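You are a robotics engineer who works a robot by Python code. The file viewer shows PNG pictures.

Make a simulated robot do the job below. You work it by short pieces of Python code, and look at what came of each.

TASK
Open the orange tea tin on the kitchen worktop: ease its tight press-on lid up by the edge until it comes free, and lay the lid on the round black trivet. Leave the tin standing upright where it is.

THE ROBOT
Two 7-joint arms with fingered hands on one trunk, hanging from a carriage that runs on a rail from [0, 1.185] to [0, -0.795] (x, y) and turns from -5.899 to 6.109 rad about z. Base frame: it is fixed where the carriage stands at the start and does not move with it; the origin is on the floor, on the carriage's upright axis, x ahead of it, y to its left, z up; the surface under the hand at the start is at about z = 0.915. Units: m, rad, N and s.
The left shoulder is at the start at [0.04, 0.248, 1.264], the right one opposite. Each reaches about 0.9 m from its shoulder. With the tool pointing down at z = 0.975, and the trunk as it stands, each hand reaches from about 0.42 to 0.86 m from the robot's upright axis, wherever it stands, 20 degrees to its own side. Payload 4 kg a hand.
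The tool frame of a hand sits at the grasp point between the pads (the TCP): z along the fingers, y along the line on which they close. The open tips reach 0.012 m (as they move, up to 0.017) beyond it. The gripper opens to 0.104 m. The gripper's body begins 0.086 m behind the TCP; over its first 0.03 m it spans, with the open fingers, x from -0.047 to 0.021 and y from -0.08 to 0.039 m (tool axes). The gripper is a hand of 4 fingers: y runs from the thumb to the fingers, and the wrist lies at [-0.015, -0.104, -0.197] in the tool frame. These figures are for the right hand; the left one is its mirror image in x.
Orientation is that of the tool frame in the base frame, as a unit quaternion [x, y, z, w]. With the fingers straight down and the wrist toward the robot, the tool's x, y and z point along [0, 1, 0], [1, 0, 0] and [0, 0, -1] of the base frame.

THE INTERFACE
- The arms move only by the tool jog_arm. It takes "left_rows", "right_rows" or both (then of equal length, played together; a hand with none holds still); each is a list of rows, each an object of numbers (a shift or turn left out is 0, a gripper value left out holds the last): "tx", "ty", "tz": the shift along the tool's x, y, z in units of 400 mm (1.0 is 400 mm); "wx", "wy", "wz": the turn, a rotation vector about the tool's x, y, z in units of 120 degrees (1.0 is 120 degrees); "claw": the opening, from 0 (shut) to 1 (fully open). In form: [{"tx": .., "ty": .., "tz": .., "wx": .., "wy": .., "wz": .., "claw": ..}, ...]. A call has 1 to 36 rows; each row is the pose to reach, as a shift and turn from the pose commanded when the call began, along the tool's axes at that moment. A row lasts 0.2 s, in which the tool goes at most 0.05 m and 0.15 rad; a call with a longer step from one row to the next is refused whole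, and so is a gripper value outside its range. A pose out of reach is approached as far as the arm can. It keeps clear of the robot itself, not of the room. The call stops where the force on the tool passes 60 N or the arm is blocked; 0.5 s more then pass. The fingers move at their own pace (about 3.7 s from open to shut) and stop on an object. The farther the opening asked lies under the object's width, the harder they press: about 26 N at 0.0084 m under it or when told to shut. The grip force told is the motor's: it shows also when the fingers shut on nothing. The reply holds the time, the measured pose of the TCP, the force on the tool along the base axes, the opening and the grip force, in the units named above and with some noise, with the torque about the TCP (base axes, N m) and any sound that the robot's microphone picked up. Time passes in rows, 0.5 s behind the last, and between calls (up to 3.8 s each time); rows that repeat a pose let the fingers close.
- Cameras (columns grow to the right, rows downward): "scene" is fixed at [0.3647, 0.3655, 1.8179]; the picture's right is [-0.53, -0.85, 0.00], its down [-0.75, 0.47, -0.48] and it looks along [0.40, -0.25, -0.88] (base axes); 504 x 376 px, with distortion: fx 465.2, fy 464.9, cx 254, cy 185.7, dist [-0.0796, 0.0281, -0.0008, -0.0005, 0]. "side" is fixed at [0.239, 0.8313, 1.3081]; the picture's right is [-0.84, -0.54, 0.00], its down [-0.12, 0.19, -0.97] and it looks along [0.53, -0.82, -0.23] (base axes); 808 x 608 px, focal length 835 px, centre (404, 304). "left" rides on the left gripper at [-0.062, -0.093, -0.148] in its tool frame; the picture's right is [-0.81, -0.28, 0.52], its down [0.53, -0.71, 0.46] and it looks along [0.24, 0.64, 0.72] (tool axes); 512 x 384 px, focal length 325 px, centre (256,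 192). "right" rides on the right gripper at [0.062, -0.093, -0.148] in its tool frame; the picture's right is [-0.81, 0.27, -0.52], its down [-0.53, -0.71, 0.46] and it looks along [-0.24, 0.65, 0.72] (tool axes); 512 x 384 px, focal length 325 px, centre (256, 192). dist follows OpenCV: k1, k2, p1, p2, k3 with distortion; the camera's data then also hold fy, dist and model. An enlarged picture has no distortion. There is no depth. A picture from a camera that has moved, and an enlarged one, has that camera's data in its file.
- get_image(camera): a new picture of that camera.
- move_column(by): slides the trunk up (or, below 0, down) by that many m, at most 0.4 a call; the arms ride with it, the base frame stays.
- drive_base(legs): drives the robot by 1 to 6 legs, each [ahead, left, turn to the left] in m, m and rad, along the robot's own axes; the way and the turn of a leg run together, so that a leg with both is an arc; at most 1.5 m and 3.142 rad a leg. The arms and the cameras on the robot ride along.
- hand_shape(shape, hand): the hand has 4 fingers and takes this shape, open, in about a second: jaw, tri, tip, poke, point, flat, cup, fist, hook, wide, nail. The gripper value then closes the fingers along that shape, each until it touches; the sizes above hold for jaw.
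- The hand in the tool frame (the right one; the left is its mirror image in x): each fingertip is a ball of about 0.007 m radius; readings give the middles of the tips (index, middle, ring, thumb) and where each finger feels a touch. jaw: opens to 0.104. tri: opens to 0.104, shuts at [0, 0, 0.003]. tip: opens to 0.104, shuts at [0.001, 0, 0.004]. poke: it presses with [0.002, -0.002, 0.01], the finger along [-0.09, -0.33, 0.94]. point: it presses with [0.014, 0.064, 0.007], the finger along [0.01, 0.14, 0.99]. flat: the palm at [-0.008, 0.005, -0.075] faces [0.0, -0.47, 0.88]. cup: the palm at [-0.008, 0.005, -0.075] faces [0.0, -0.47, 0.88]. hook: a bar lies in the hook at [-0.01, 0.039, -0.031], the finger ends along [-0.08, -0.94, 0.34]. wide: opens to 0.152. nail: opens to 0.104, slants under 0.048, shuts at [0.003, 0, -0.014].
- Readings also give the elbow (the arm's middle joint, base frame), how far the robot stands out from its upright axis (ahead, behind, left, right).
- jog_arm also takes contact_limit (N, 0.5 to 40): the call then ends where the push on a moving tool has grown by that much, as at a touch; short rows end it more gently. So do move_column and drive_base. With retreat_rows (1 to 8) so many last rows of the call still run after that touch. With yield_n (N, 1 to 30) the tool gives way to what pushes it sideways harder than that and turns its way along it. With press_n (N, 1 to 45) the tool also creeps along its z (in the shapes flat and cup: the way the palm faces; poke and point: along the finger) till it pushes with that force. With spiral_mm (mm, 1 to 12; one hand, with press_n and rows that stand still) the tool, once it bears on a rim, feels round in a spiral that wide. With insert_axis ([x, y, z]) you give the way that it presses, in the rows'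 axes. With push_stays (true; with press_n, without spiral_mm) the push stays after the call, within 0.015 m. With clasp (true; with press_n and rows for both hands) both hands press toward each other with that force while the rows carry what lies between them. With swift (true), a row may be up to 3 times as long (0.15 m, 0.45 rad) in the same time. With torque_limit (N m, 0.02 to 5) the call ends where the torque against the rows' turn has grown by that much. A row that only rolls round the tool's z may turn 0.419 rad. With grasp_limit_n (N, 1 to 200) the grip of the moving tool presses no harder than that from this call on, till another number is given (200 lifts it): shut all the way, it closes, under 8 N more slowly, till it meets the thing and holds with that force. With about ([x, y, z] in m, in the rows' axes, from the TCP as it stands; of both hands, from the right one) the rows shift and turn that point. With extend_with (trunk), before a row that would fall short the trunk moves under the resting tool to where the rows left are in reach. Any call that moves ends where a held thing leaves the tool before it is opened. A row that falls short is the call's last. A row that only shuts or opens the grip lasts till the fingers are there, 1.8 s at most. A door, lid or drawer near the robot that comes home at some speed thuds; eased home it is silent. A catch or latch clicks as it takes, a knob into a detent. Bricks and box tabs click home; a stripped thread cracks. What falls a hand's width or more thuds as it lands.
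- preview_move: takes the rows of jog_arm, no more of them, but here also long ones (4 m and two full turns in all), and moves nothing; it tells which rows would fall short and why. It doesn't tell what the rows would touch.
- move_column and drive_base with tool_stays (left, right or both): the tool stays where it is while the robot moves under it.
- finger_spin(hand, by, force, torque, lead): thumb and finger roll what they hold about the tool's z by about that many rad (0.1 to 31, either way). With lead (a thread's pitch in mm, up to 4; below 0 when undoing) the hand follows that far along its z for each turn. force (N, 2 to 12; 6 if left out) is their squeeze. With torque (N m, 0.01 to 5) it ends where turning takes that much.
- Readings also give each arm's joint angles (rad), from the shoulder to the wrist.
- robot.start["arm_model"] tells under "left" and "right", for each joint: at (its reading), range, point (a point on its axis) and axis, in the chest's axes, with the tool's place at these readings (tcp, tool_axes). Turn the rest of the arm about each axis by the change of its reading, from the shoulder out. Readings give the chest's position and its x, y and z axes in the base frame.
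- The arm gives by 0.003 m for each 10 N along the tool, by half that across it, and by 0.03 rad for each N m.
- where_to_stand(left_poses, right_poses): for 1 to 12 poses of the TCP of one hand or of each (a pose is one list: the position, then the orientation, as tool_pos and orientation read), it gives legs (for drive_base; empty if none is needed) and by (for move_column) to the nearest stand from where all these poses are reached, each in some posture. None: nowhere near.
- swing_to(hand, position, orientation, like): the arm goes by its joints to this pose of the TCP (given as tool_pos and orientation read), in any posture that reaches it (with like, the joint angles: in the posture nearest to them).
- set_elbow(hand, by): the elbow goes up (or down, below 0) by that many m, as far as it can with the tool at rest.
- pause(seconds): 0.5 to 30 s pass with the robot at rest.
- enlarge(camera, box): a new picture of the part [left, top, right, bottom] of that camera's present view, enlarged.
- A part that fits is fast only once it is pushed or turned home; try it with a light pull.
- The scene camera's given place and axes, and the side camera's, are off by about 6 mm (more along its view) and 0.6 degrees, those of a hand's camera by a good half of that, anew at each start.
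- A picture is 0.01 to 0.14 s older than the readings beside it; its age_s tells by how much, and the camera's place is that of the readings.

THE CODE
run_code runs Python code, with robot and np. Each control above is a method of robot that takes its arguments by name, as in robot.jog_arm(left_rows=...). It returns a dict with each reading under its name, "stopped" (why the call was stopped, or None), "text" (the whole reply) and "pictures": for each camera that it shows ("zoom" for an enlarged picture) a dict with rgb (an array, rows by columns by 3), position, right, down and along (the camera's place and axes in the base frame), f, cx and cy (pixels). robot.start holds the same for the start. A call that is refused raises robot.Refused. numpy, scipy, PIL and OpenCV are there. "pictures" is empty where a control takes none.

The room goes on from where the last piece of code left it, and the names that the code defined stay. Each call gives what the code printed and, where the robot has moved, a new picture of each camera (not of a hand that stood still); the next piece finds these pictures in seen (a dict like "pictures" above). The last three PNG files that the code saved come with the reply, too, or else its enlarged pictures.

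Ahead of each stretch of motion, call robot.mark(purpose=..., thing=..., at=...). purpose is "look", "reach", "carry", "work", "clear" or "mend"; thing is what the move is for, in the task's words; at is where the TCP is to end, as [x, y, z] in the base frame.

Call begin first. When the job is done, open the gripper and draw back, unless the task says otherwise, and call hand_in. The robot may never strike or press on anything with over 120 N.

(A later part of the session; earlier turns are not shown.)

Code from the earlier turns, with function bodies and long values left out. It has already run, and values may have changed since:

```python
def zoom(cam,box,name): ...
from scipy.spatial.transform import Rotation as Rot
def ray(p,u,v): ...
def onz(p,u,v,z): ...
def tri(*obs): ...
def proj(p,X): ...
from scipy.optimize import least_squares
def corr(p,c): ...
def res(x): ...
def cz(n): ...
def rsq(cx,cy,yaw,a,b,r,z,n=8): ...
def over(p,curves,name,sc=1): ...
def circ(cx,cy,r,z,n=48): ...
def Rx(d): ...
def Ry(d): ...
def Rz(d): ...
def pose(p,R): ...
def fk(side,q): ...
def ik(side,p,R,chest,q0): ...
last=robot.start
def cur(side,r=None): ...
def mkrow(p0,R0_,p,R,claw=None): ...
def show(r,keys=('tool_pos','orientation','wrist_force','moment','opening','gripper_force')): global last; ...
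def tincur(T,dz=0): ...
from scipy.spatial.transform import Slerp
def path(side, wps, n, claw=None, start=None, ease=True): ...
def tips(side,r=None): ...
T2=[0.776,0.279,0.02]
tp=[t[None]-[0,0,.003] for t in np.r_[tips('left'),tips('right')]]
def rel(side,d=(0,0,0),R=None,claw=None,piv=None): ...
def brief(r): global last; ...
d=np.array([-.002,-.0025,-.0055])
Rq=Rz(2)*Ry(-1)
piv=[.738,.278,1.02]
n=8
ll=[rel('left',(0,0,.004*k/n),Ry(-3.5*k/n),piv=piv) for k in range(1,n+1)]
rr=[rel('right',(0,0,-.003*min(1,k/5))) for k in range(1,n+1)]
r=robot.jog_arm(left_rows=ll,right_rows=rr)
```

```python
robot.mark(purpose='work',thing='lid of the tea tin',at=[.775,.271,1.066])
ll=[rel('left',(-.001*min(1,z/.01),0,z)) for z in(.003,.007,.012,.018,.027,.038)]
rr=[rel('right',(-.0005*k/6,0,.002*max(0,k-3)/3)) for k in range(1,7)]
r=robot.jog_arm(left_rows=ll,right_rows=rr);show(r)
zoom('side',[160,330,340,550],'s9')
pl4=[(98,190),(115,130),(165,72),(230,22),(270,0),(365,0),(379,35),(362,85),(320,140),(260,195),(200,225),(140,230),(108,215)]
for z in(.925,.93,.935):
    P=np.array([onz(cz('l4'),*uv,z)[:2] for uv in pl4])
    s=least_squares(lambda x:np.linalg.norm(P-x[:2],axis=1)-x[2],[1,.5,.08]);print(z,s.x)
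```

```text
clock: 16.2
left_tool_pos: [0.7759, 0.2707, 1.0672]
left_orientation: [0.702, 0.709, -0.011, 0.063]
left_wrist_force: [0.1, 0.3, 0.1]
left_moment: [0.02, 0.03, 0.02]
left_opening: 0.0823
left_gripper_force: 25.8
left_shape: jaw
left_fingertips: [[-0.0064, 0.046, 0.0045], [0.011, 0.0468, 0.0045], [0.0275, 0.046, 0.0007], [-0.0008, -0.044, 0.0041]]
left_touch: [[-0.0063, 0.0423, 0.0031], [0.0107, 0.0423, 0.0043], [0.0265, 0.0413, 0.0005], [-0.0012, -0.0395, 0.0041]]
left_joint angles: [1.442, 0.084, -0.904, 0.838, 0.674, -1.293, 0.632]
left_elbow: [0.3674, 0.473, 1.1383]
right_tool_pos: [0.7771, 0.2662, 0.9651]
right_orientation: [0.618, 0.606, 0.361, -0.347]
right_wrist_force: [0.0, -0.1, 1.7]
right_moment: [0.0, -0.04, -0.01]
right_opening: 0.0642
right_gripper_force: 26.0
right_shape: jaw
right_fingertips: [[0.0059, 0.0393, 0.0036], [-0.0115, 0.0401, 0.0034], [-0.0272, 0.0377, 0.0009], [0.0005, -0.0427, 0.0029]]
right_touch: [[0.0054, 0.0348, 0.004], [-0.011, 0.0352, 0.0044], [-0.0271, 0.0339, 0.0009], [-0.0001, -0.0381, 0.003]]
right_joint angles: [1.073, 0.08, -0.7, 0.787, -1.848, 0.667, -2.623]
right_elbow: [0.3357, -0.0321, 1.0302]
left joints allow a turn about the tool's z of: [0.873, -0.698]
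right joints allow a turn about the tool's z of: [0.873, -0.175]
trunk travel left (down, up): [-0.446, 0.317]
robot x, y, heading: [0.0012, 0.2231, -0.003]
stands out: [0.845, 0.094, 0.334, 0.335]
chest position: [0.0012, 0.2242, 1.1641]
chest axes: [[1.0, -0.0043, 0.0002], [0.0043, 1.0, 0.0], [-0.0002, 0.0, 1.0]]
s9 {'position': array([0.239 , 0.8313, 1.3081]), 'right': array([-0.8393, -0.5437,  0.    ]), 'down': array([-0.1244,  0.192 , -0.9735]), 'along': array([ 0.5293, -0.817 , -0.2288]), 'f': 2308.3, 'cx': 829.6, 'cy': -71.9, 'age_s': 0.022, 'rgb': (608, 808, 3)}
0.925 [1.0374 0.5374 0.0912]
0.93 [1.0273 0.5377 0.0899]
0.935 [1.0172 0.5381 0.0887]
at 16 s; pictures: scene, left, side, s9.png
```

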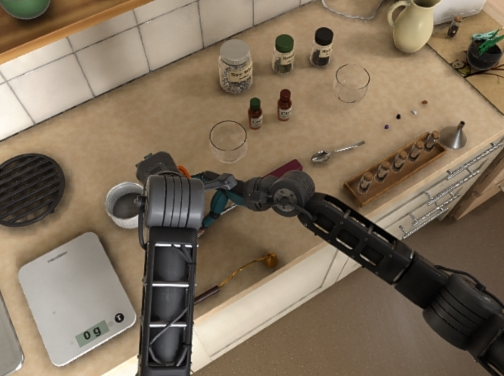

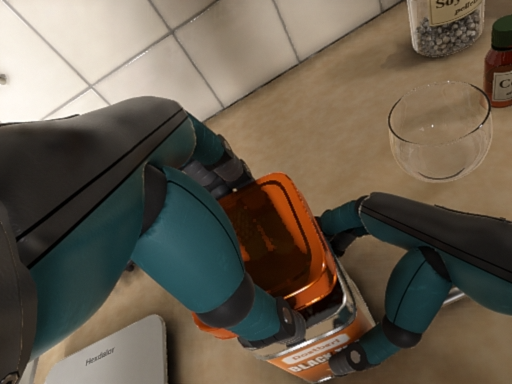

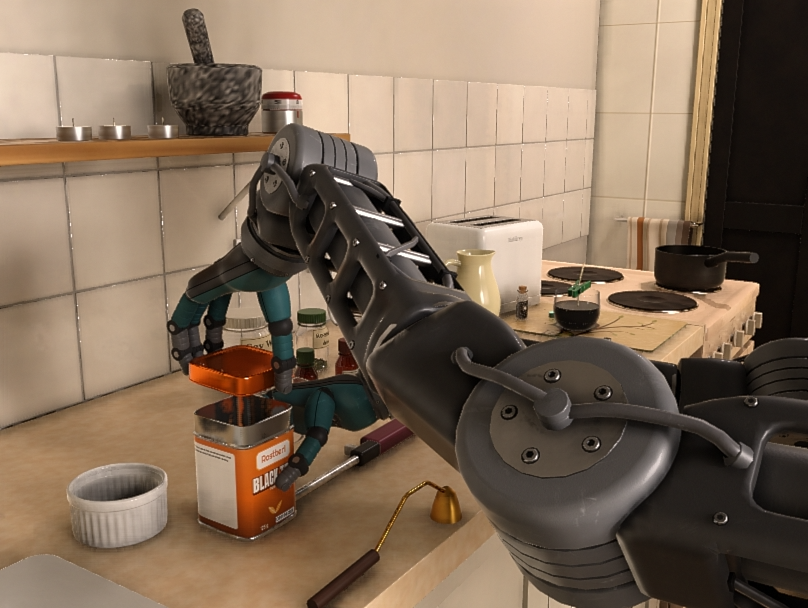

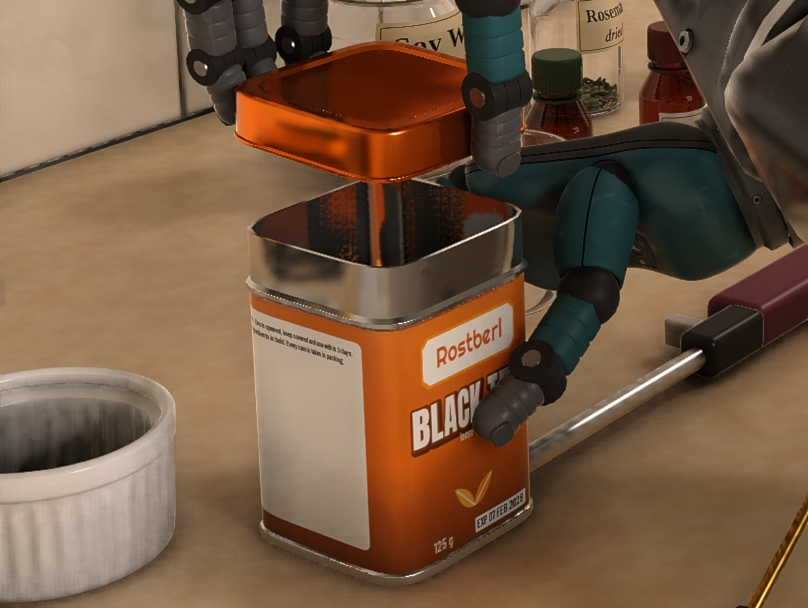

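```python
robot.mark(purpose='clear',thing='orange tea tin',at=[.65,.15,1.09])
Q=cur('right')[1]
rr,_=path('right',[(.25,[.778,.243,.982],Q),(.45,[.777,.212,1.025],Q),(.65,[.74,.182,1.062],Q),(1,[.65,.15,1.09],Q)],12,claw=1.0)
rows=[{'claw':1.0}]+rr
pv=robot.preview_move(right_rows=rows);print(pv['text'])
if 'every row is in reach' in pv['text']:
    r=robot.jog_arm(right_rows=rows);show(r)
```

```text
every row is in reach
right fingertips at the last pose, as now bent (base frame): [[0.689, 0.155, 1.092], [0.69, 0.146, 1.077], [0.688, 0.135, 1.065], [0.607, 0.153, 1.087]]
clock: 20.6
left_tool_pos: [0.7757, 0.2707, 1.067]
left_orientation: [0.702, 0.709, -0.011, 0.063]
left_wrist_force: [0.3, -0.4, -0.3]
left_moment: [-0.02, -0.01, 0.02]
left_opening: 0.0807
left_gripper_force: 26.3
left_shape: jaw
left_fingertips: [[-0.0064, 0.046, 0.0045], [0.011, 0.0468, 0.0045], [0.0266, 0.0459, 0.0008], [0.0002, -0.0442, 0.0042]]
left_touch: [[-0.0057, 0.0421, 0.0033], [0.011, 0.0416, 0.0037], [0.0275, 0.0416, 0.0003], [0.0002, -0.0401, 0.0036]]
left_joint angles: [1.44, 0.084, -0.906, 0.84, 0.674, -1.292, 0.634]
left_elbow: [0.3674, 0.473, 1.1383]
right_tool_pos: [0.6481, 0.1506, 1.0877]
right_orientation: [0.619, 0.605, 0.361, -0.346]
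right_wrist_force: [-0.2, 0.9, -0.1]
right_moment: [-0.02, -0.02, 0.01]
right_opening: 0.0927
right_gripper_force: 0.0
right_shape: jaw
right_fingertips: [[0.0054, 0.0591, 0.0026], [-0.0114, 0.0593, 0.0027], [-0.0268, 0.0587, -0.0002], [0.0003, -0.0592, 0.0015]]
right_joint angles: [0.909, 0.597, -0.614, 1.672, -1.932, 0.937, -2.096]
right_elbow: [0.2739, -0.1925, 1.0123]
right joints allow a turn about the tool's z of: [2.269, -0.524]
trunk travel left (down, up): [-0.446, 0.317]
robot x, y, heading: [0.0012, 0.2231, -0.003]
stands out: [0.844, 0.094, 0.335, 0.499]
chest position: [-0.0008, 0.222, 1.1652]
chest axes: [[1.0, -0.0043, -0.0001], [0.0043, 1.0, 0.0], [0.0001, 0.0, 1.0]]
at 21 s; pictures: scene, right, side
```

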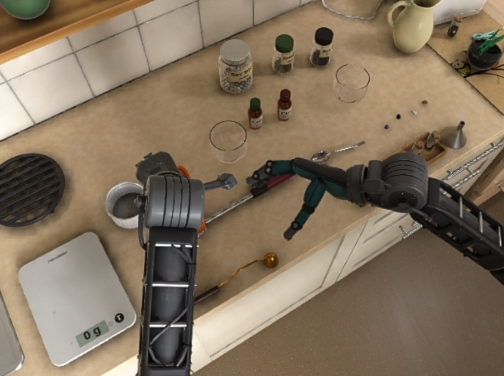

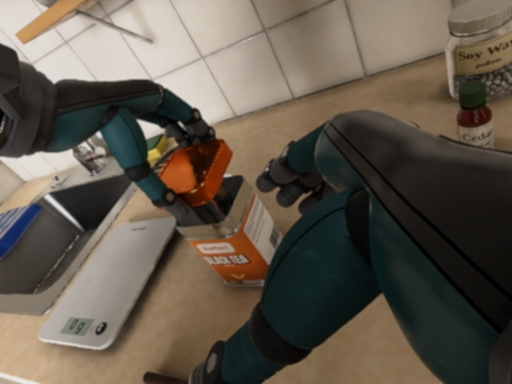

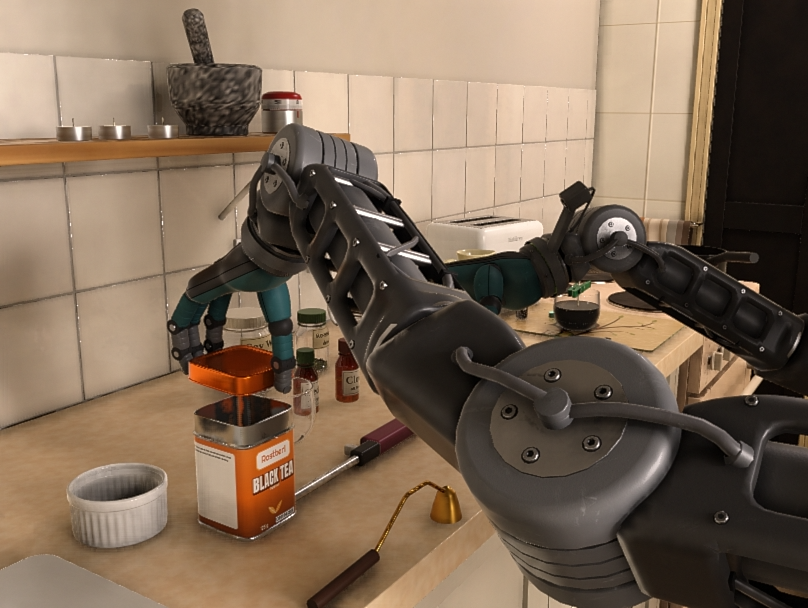

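```python
robot.mark(purpose='carry',thing='lid of the tea tin',at=[1.024,.532,.943])
r=robot.drive_base(legs=[[0,0.255,0]]);print(r['stopped'],r['left_tool_pos'],r['left_opening'])
if not r['stopped']:
    r=robot.drive_base(legs=[[0,0,-1.2]],tool_stays='left')
show(r)
```

```text
None [0.7744, 0.5322, 1.0658] 0.0823
clock: 30.3
left_tool_pos: [0.7745, 0.5264, 1.0662]
left_orientation: [0.705, 0.706, -0.012, 0.065]
left_wrist_force: [0.2, 0.6, -0.1]
left_moment: [0.03, -0.02, 0.01]
left_opening: 0.0823
left_gripper_force: 25.9
left_shape: jaw
left_fingertips: [[-0.0064, 0.046, 0.0045], [0.011, 0.0468, 0.0045], [0.0266, 0.0459, 0.0008], [-0.001, -0.0439, 0.0042]]
left_touch: [[-0.0064, 0.0422, 0.005], [0.011, 0.042, 0.0041], [0.0263, 0.0409, 0.0004], [-0.0018, -0.0403, 0.003]]
left_joint angles: [0.939, 1.225, -0.562, 1.719, 0.869, -1.497, 0.953]
left_elbow: [0.4625, 0.8212, 1.1125]
right_tool_pos: [0.4692, 0.031, 1.0889]
right_orientation: [0.78, 0.374, 0.453, -0.213]
right_wrist_force: [-0.7, -0.7, -0.3]
right_moment: [-0.02, 0.0, 0.03]
right_opening: 0.0927
right_gripper_force: 0.1
right_shape: jaw
right_fingertips: [[0.0054, 0.0591, 0.0026], [-0.0114, 0.0593, 0.0027], [-0.0268, 0.0587, -0.0002], [0.0003, -0.0592, 0.0015]]
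right_joint angles: [0.911, 0.597, -0.614, 1.669, -1.929, 0.937, -2.101]
right_elbow: [-0.0393, -0.0155, 1.0138]
trunk travel left (down, up): [-0.447, 0.316]
robot x, y, heading: [-0.0014, 0.4795, -0.662]
stands out: [0.724, 0.094, 0.621, 0.498]
chest position: [0.0003, 0.4836, 1.1653]
chest axes: [[0.7896, -0.6136, 0.0], [0.6136, 0.7896, 0.0001], [0.0, -0.0001, 1.0]]
cut short: leg 1
at 31 s; pictures: scene, right, left, side
```

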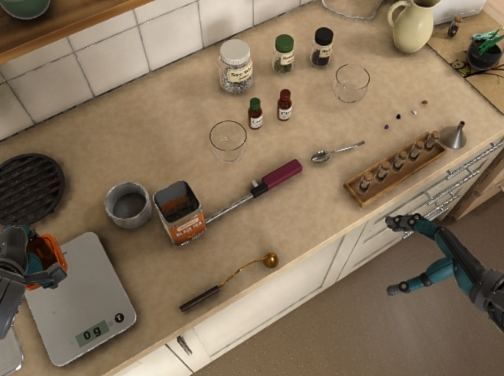

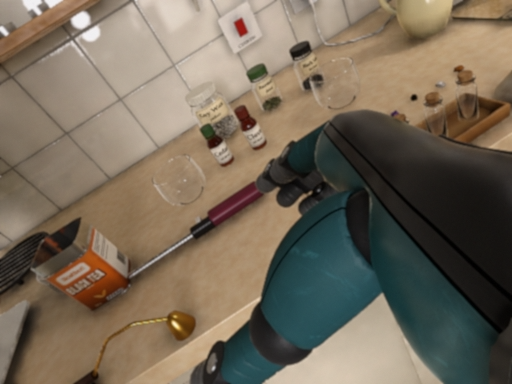

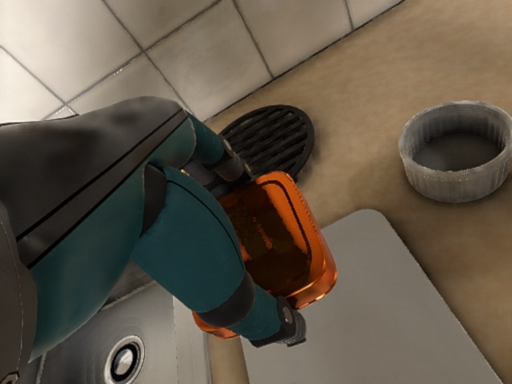

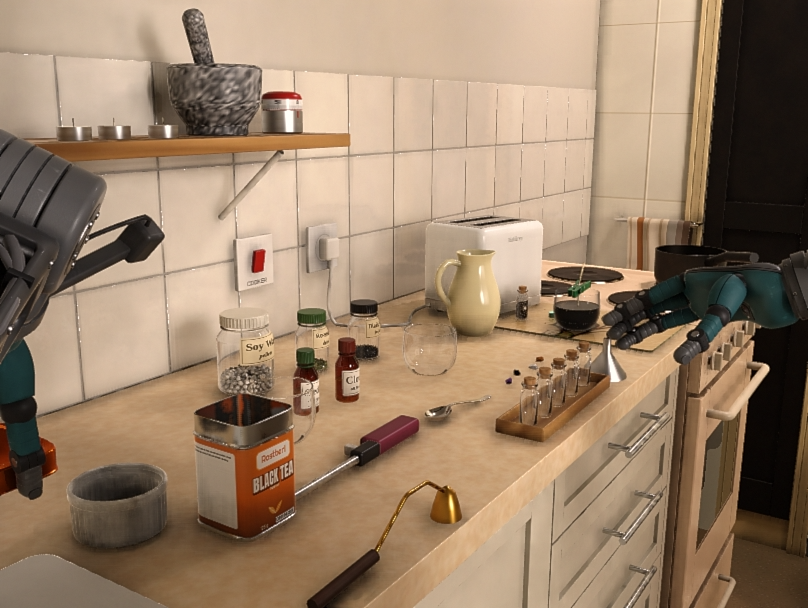

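```python
print({k:v for k,v in last.items() if k in('stopped','cut short')})
q=np.array(last['left_joint angles'])
RP=Rz(15)*Ry(1.5)*cur('left')[1]
print(RP.as_matrix(),RP.apply([.015,-.104,-.197]))
ch=[0,.4836,1.165,-.66]
p0,Q0=cur('left');sl=Slerp([0,1],Rot.concatenate([Q0,RP]));pm=np.array([.95,.54,.99])
for a in np.linspace(0,1,6):
    q,e,pts=ik('left',p0+(pm-p0)*a,sl(a),ch,q);print(q.round(2),round(e,4),pts[3],np.linalg.norm(pts[5]-pts[1]).round(3))
for h in np.linspace(-.66,-1.15,8):
    ch[3]=h;q,e,pts=ik('left',pm,RP,ch,q);print(round(h,2),q.round(2),round(e,4),pts[3],np.linalg.norm(pts[5]-pts[1]).round(3))
for a in np.linspace(0,1,6):
    q,e,pts=ik('left',pm+(np.array([1.024,.532,.943])-pm)*a,RP,ch,q);print(q.round(2),round(e,4),pts[3],np.linalg.norm(pts[5]-pts[1]).round(3))
print(robot.preview_move(left_rows=[mkrow(p0,Q0,pm,RP)])['text'])
print(robot.preview_move(left_rows=[mkrow(p0,Q0,[1.02,.532,.945],RP)])['text'])
over(seen['left'],[circ(1.031,.538,.09,.931)],'o1',2)
```

```text
{'stopped': None, 'cut short': 'leg 1'}
[[-0.2575  0.9633  0.0753]
 [ 0.9602  0.2638 -0.0923]
 [-0.1088  0.0486 -0.9929]] [-0.1189  0.0051  0.1889]
[ 0.94  1.22 -0.56  1.72  0.87 -1.5   0.95] 0.0 [0.46   0.8199 1.1117] 0.489
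[ 0.98  1.15 -0.6   1.58  0.8  -1.47  0.93] 0.0 [0.4696 0.7993 1.1032] 0.52
[ 1.03  1.07 -0.63  1.42  0.74 -1.43  0.9 ] 0.0 [0.4791 0.7756 1.0977] 0.553
[ 1.09  0.99 -0.66  1.24  0.67 -1.39  0.86] 0.0 [0.4886 0.748  1.0963] 0.587
[ 1.17  0.89 -0.69  1.01  0.61 -1.32  0.82] 0.0 [0.4978 0.7145 1.101 ] 0.621
[ 1.29  0.76 -0.73  0.7   0.55 -1.2   0.77] 0.0 [0.506  0.6691 1.118 ] 0.656
-0.66 [ 1.29  0.76 -0.73  0.7   0.55 -1.2   0.77] 0.0 [0.506  0.6691 1.1181] 0.656
-0.73 [ 1.2   0.91 -0.69  0.84  0.59 -1.24  0.8 ] 0.0 [0.5137 0.6832 1.1088] 0.643
-0.8 [ 1.1   1.05 -0.66  0.94  0.65 -1.26  0.84] 0.0 [0.5195 0.6947 1.1063] 0.63
-0.87 [ 0.99  1.19 -0.62  1.03  0.73 -1.25  0.89] 0.0 [0.5236 0.7051 1.1115] 0.619
-0.94 [ 0.87  1.35 -0.62  1.1   0.85 -1.22  0.94] 0.0 [0.5258 0.7152 1.1278] 0.609
-1.01 [ 0.77  1.54 -0.69  1.15  1.01 -1.13  1.01] 0.0 [0.5258 0.7217 1.1597] 0.6
-1.08 [ 0.74  1.71 -0.85  1.2   1.17 -1.02  1.07] 0.0 [0.5239 0.7185 1.1957] 0.593
-1.15 [ 0.75  1.85 -1.01  1.23  1.3  -0.93  1.09] 0.0 [0.521  0.7082 1.2235] 0.588
[ 0.75  1.85 -1.01  1.23  1.3  -0.93  1.09] 0.0 [0.521  0.7082 1.2235] 0.588
[ 0.75  1.79 -0.98  1.14  1.28 -0.92  1.05] 0.0 [0.53   0.6965 1.2092] 0.603
[ 0.76  1.71 -0.95  1.04  1.26 -0.93  0.99] 0.0 [0.5385 0.6829 1.1932] 0.617
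[ 0.78  1.63 -0.91  0.93  1.23 -0.93  0.93] 0.0 [0.5465 0.6666 1.1755] 0.632
[ 0.83  1.54 -0.87  0.79  1.17 -0.94  0.84] 0.0 [0.554  0.6456 1.1568] 0.647
[ 0.94  1.43 -0.85  0.62  1.09 -0.94  0.73] 0.0 [0.5609 0.616  1.1405] 0.663
every row is in reach
left fingertips at the last pose, as now bent (base frame): [[0.996, 0.546, 0.989], [0.993, 0.563, 0.988], [0.987, 0.578, 0.99], [0.908, 0.527, 0.985]]
left hand would fall short: row 1 (row 1: the arm is stretched; short by 0.051 m and 0.052 rad; no clear posture reaches the last pose from here; with extend_with the robot looks for a place from which the rows are in reach)
left fingertips at the last pose, as now bent (base frame): [[1.066, 0.538, 0.944], [1.063, 0.555, 0.943], [1.057, 0.57, 0.945], [0.978, 0.519, 0.94]]
at 33 s; pictures: scene, side, o1.png
```

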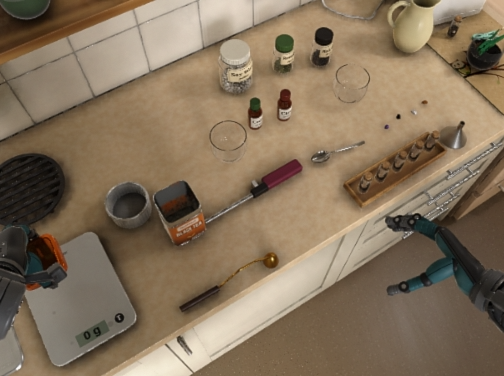

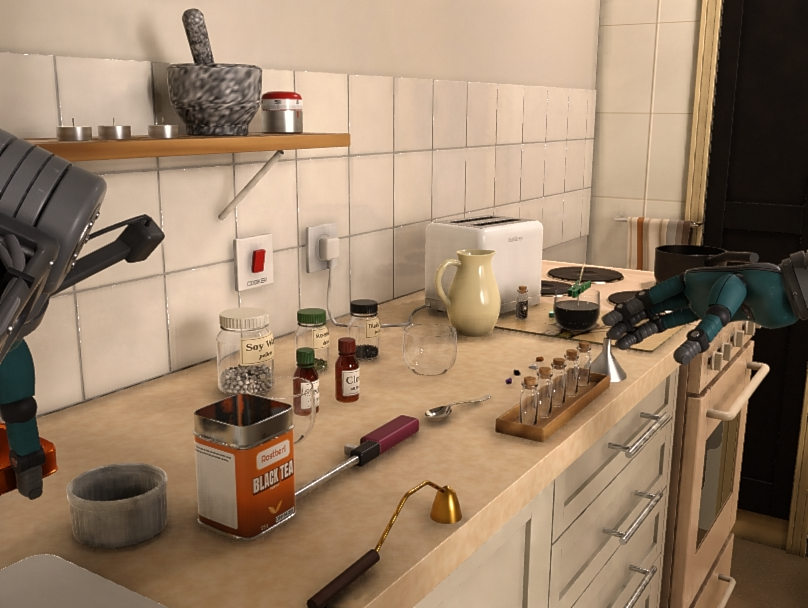

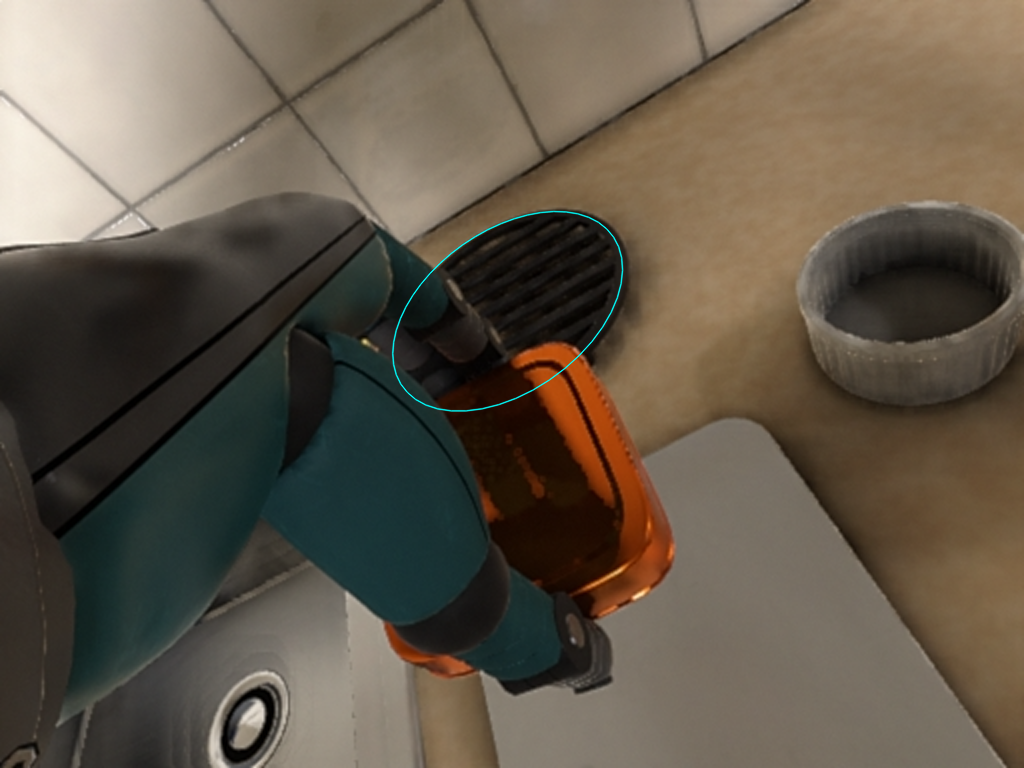

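```python
robot.mark(purpose='carry',thing='lid of the tea tin',at=[1.022,.530,.943])
ll,_=path('left',[(1,[.95,.538,.995],RP)],8)
r=robot.jog_arm(left_rows=ll);print(r['stopped'],r['left_tool_pos'],r['left_opening'],r['left_joint angles'])
if not r['stopped']:
    r=robot.drive_base(legs=[[0,0,-0.46]],tool_stays='left')
show(r)
```

```text
None [0.9516, 0.5374, 0.9931] 0.0809 [1.292, 0.744, -0.695, 0.686, 0.522, -1.21, 0.754]
clock: 41.4
left_tool_pos: [0.9502, 0.5402, 0.9944]
left_orientation: [0.604, 0.794, -0.015, 0.06]
left_wrist_force: [-0.4, 0.9, 1.1]
left_moment: [0.01, -0.03, 0.01]
left_opening: 0.0802
left_gripper_force: 26.1
left_shape: jaw
left_fingertips: [[-0.0064, 0.046, 0.0045], [0.0109, 0.047, 0.0027], [0.0266, 0.0459, 0.0008], [-0.0011, -0.0445, 0.0042]]
left_touch: [[-0.0054, 0.0425, 0.0045], [0.0116, 0.0417, 0.0028], [0.0267, 0.0414, 0.0001], [-0.0016, -0.0398, 0.0037]]
left_joint angles: [0.548, 1.831, -0.822, 1.215, 1.318, -0.92, 1.112]
left_elbow: [0.5238, 0.7077, 1.2276]
right_tool_pos: [0.2218, -0.1308, 1.0908]
right_orientation: [0.846, 0.188, 0.488, -0.104]
right_wrist_force: [-0.8, 0.5, -0.1]
right_moment: [0.01, 0.01, 0.0]
right_opening: 0.0927
right_gripper_force: 0.1
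right_shape: jaw
right_fingertips: [[0.0054, 0.0591, 0.0026], [-0.0114, 0.0593, 0.0027], [-0.0268, 0.0587, -0.0002], [0.0003, -0.0592, 0.0015]]
right_joint angles: [0.909, 0.597, -0.614, 1.669, -1.929, 0.937, -2.101]
right_elbow: [-0.2516, 0.0518, 1.0124]
trunk travel left (down, up): [-0.447, 0.316]
robot x, y, heading: [-0.0026, 0.4837, -1.117]
stands out: [0.724, 0.094, 0.954, 0.498]
chest position: [0.0003, 0.4834, 1.1653]
chest axes: [[0.4377, -0.8991, 0.0001], [0.8991, 0.4377, 0.0], [0.0, 0.0001, 1.0]]
at 42 s; pictures: scene, right, left, side
```

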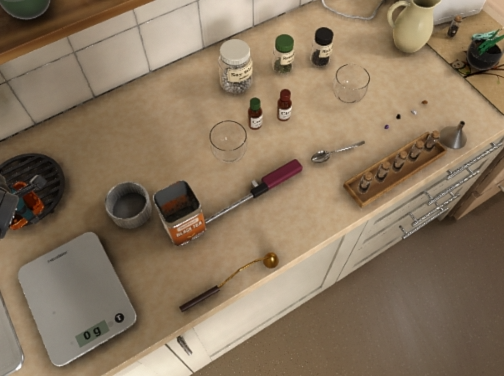

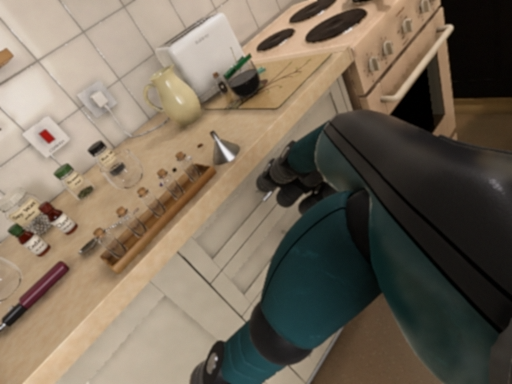

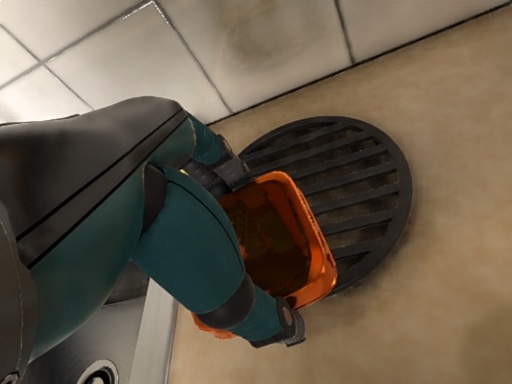

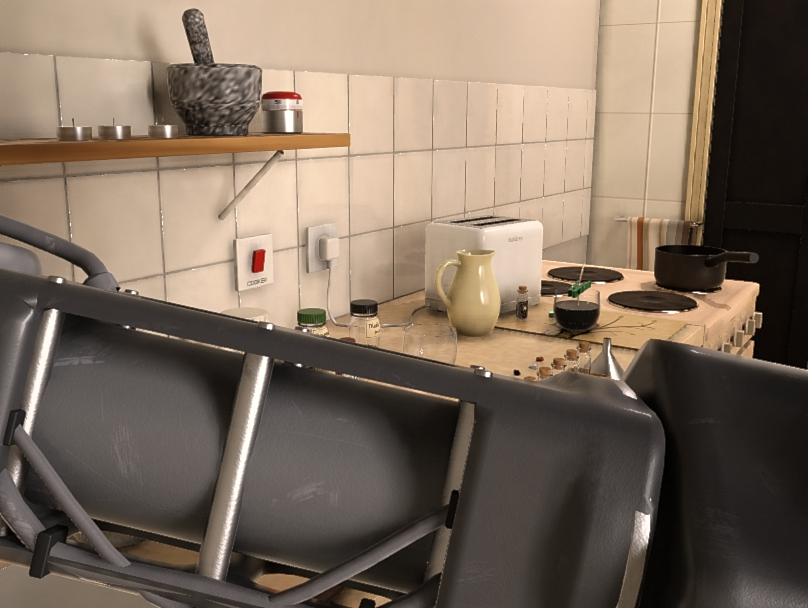

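```python
robot.mark(purpose='carry',thing='lid of the tea tin',at=[1.023,.531,.944])
RP2=Ry(1.0)*RP
ll,_=path('left',[(.6,[1.0,.534,.98],RP),(1,[1.022,.531,.958],RP2)],6)
pv=robot.preview_move(left_rows=ll+[mkrow(*cur('left'),[1.022,.531,.932],RP2)]);print(pv['text'])
if 'every row is in reach' in pv['text']:
    r=robot.jog_arm(left_rows=ll);last=r;print(r['stopped'],r['left_tool_pos'],r['left_wrist_force'])
    if not r['stopped']:
        r=robot.jog_arm(left_rows=[rel('left',(0,0,-.002*k)) for k in range(1,13)],contact_limit=3);brief(r)
    zoom('scene',[0,140,100,240],'c5')
```

```text
every row is in reach
left fingertips at the last pose, as now bent (base frame): [[1.068, 0.536, 0.928], [1.065, 0.553, 0.929], [1.059, 0.569, 0.93], [0.98, 0.517, 0.926]]
None [1.0225, 0.53, 0.9554] [0.2, 0.4, -0.1]
stopped stopped in row 8 (left hand): the force on the tool changed by as much as was asked; the commanded pose now lies on the row's line, as far along as the tool got 47.5
left_tool_pos: [1.0221, 0.5315, 0.9461]
left_orientation: [0.604, 0.795, -0.018, 0.049]
left_wrist_force: [-0.5, -0.7, 1.4]
left_moment: [-0.02, 0.04, 0.03]
left_opening: 0.0811
left_gripper_force: 26.0
left_shape: jaw
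left_fingertips: [[-0.0064, 0.046, 0.0045], [0.0109, 0.047, 0.0027], [0.0266, 0.0459, 0.0008], [-0.0023, -0.0443, 0.0036]]
left_touch: [[-0.0061, 0.0427, 0.0046], [0.0111, 0.0422, 0.0043], [0.026, 0.0406, -0.0007], [-0.0017, -0.0393, 0.0037]]
right_tool_pos: [0.2218, -0.1307, 1.0907]
right_orientation: [0.845, 0.187, 0.49, -0.105]
right_wrist_force: [0.0, -0.5, 0.4]
right_moment: [0.0, 0.01, -0.01]
right_opening: 0.0927
right_gripper_force: 0.1
right_shape: jaw
right_fingertips: [[0.0054, 0.0591, 0.0026], [-0.0114, 0.0593, 0.0027], [-0.0268, 0.0587, -0.0002], [0.0003, -0.0592, 0.0015]]
stopped in row 8 (left hand): the force on the tool changed by as much as was asked; the commanded pose now lies on the row's line, as far along as the tool got
c5 {'position': array([0.3647, 0.3655, 1.8179]), 'right': array([-0.531 , -0.8474,  0.    ]), 'down': array([-0.7454,  0.4671, -0.4756]), 'along': array([ 0.403 , -0.2526, -0.8797]), 'f': 1709.9, 'cx': 974.9, 'cy': 171.4, 'age_s': 0.02, 'rgb': (376, 504, 3)}
at 48 s; pictures: scene, left, side, c5.png
```

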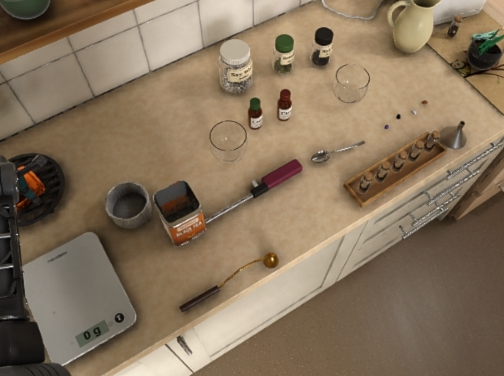

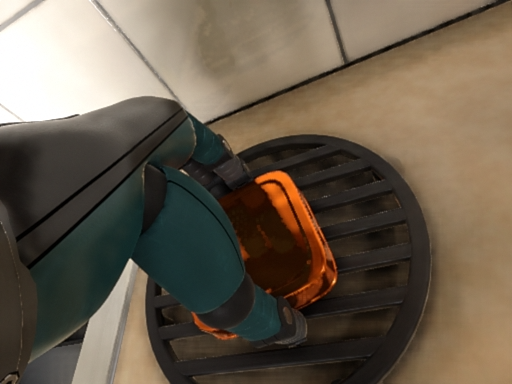

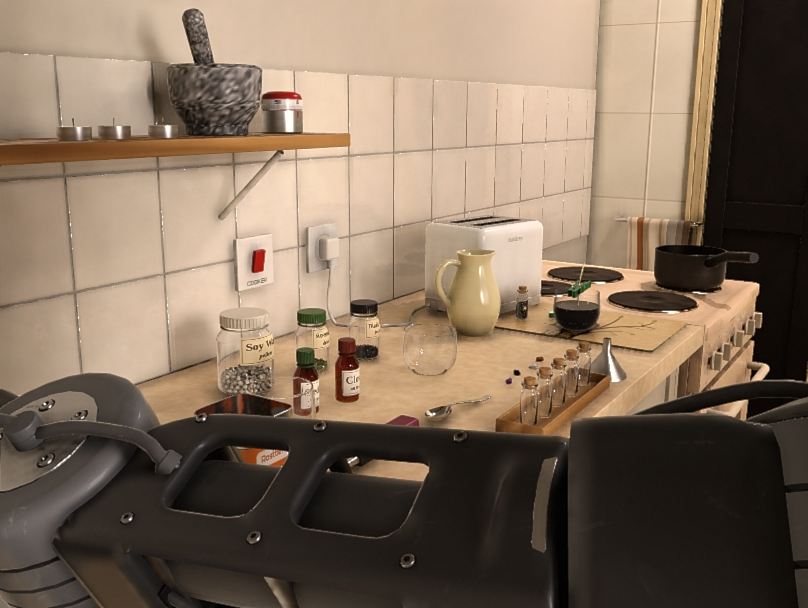

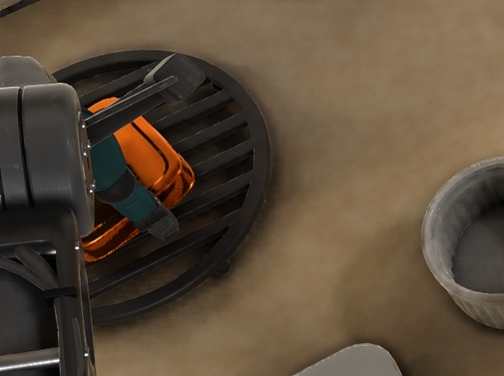

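```python
robot.mark(purpose='clear',thing='lid of the tea tin',at=[.92,.56,1.07])
rows=[{'claw':0.97},{'claw':0.97}]+[rel('left',d,claw=1.0) for d in[(0,0,.008),(0,0,.024),(-.004,0,.046),(-.022,.006,.073),(-.052,.015,.098),(-.083,.024,.116),(-.10,.03,.124)]]
pv=robot.preview_move(left_rows=rows);print(pv['text'])
if 'every row is in reach' in pv['text']:
    r=robot.jog_arm(left_rows=rows);brief(r)
    zoom('scene',[0,130,230,270],'c6');zoom('scene',[130,160,230,260],'c7');zoom('left',[180,130,420,330],'l7')
```

```text
every row is in reach
left fingertips at the last pose, as now bent (base frame): [[0.968, 0.567, 1.067], [0.965, 0.584, 1.067], [0.959, 0.6, 1.069], [0.88, 0.55, 1.065]]
stopped None 52.7
left_tool_pos: [0.9213, 0.563, 1.0685]
left_orientation: [0.608, 0.792, -0.017, 0.052]
left_wrist_force: [0.4, 0.2, 0.7]
left_moment: [0.0, 0.0, 0.03]
left_opening: 0.1038
left_gripper_force: 0.1
left_shape: jaw
left_fingertips: [[-0.0065, 0.0592, 0.0034], [0.0109, 0.0598, 0.0037], [0.0278, 0.0594, 0.0001], [-0.0001, -0.0596, 0.0024]]
right_tool_pos: [0.2216, -0.1307, 1.0907]
right_orientation: [0.845, 0.187, 0.49, -0.105]
right_wrist_force: [-0.3, 0.6, -0.3]
right_moment: [-0.01, 0.01, 0.0]
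right_opening: 0.0927
right_gripper_force: 0.1
right_shape: jaw
right_fingertips: [[0.0054, 0.0591, 0.0026], [-0.0114, 0.0593, 0.0027], [-0.0268, 0.0587, -0.0002], [0.0003, -0.0592, 0.0015]]
c6 {'position': array([0.3647, 0.3655, 1.8179]), 'right': array([-0.531 , -0.8474,  0.    ]), 'down': array([-0.7454,  0.4671, -0.4756]), 'along': array([ 0.403 , -0.2526, -0.8797]), 'f': 992.9, 'cx': 555.2, 'cy': 156.4, 'age_s': 0.026, 'rgb': (376, 504, 3)}
c7 {'position': array([0.3647, 0.3655, 1.8179]), 'right': array([-0.531 , -0.8474,  0.    ]), 'down': array([-0.7454,  0.4671, -0.4756]), 'along': array([ 0.403 , -0.2526, -0.8797]), 'f': 1736.9, 'cx': 529.9, 'cy': 96.4, 'age_s': 0.025, 'rgb': (376, 504, 3)}
l7 {'position': array([0.8398, 0.4912, 1.2187]), 'right': array([-0.0265, -0.898 , -0.4392]), 'down': array([-0.7986,  0.2833, -0.5311]), 'along': array([ 0.6014,  0.3366, -0.7246]), 'f': 624.0, 'cx': 171.5, 'cy': 119.0, 'age_s': 0.043, 'rgb': (384, 512, 3)}
at 55 s; pictures: scene, left, side, c6.png, c7.png, l7.png
```

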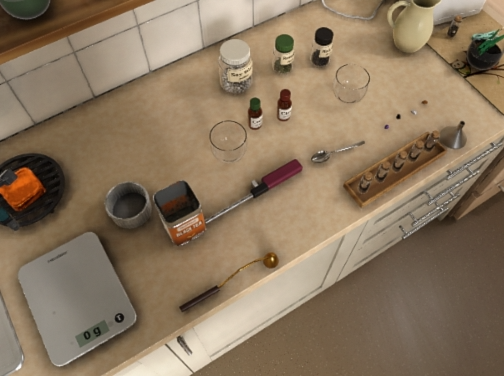

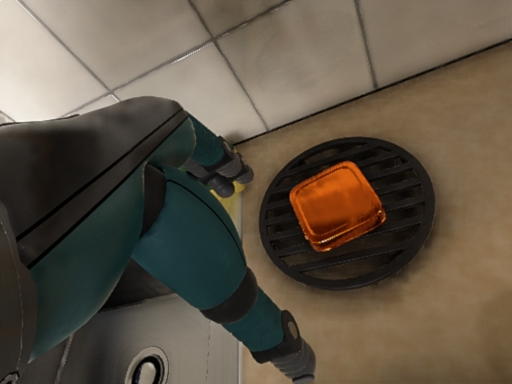

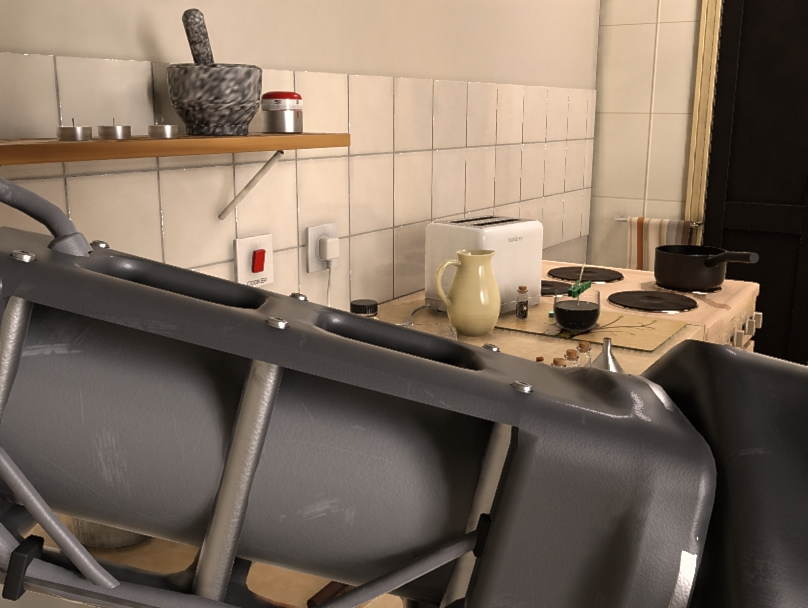

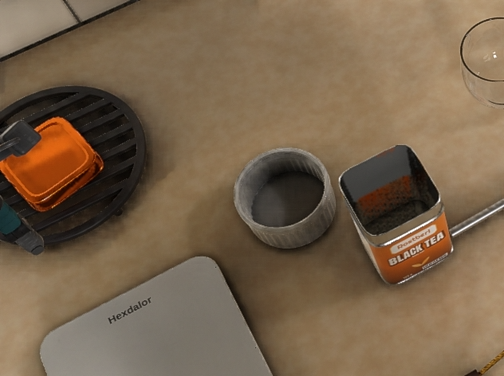

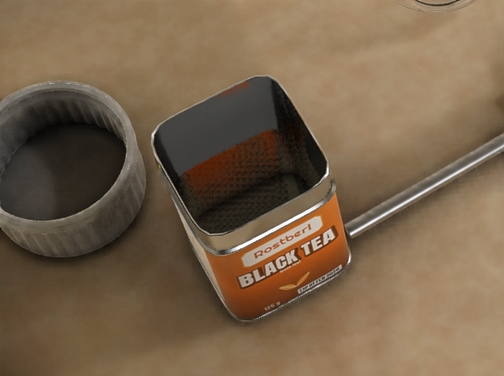

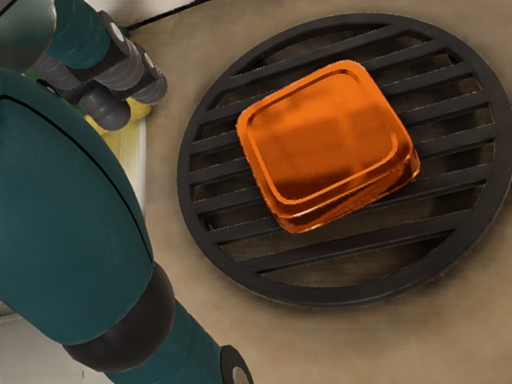

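Request:
hand_in()

```text
Handed in.
```

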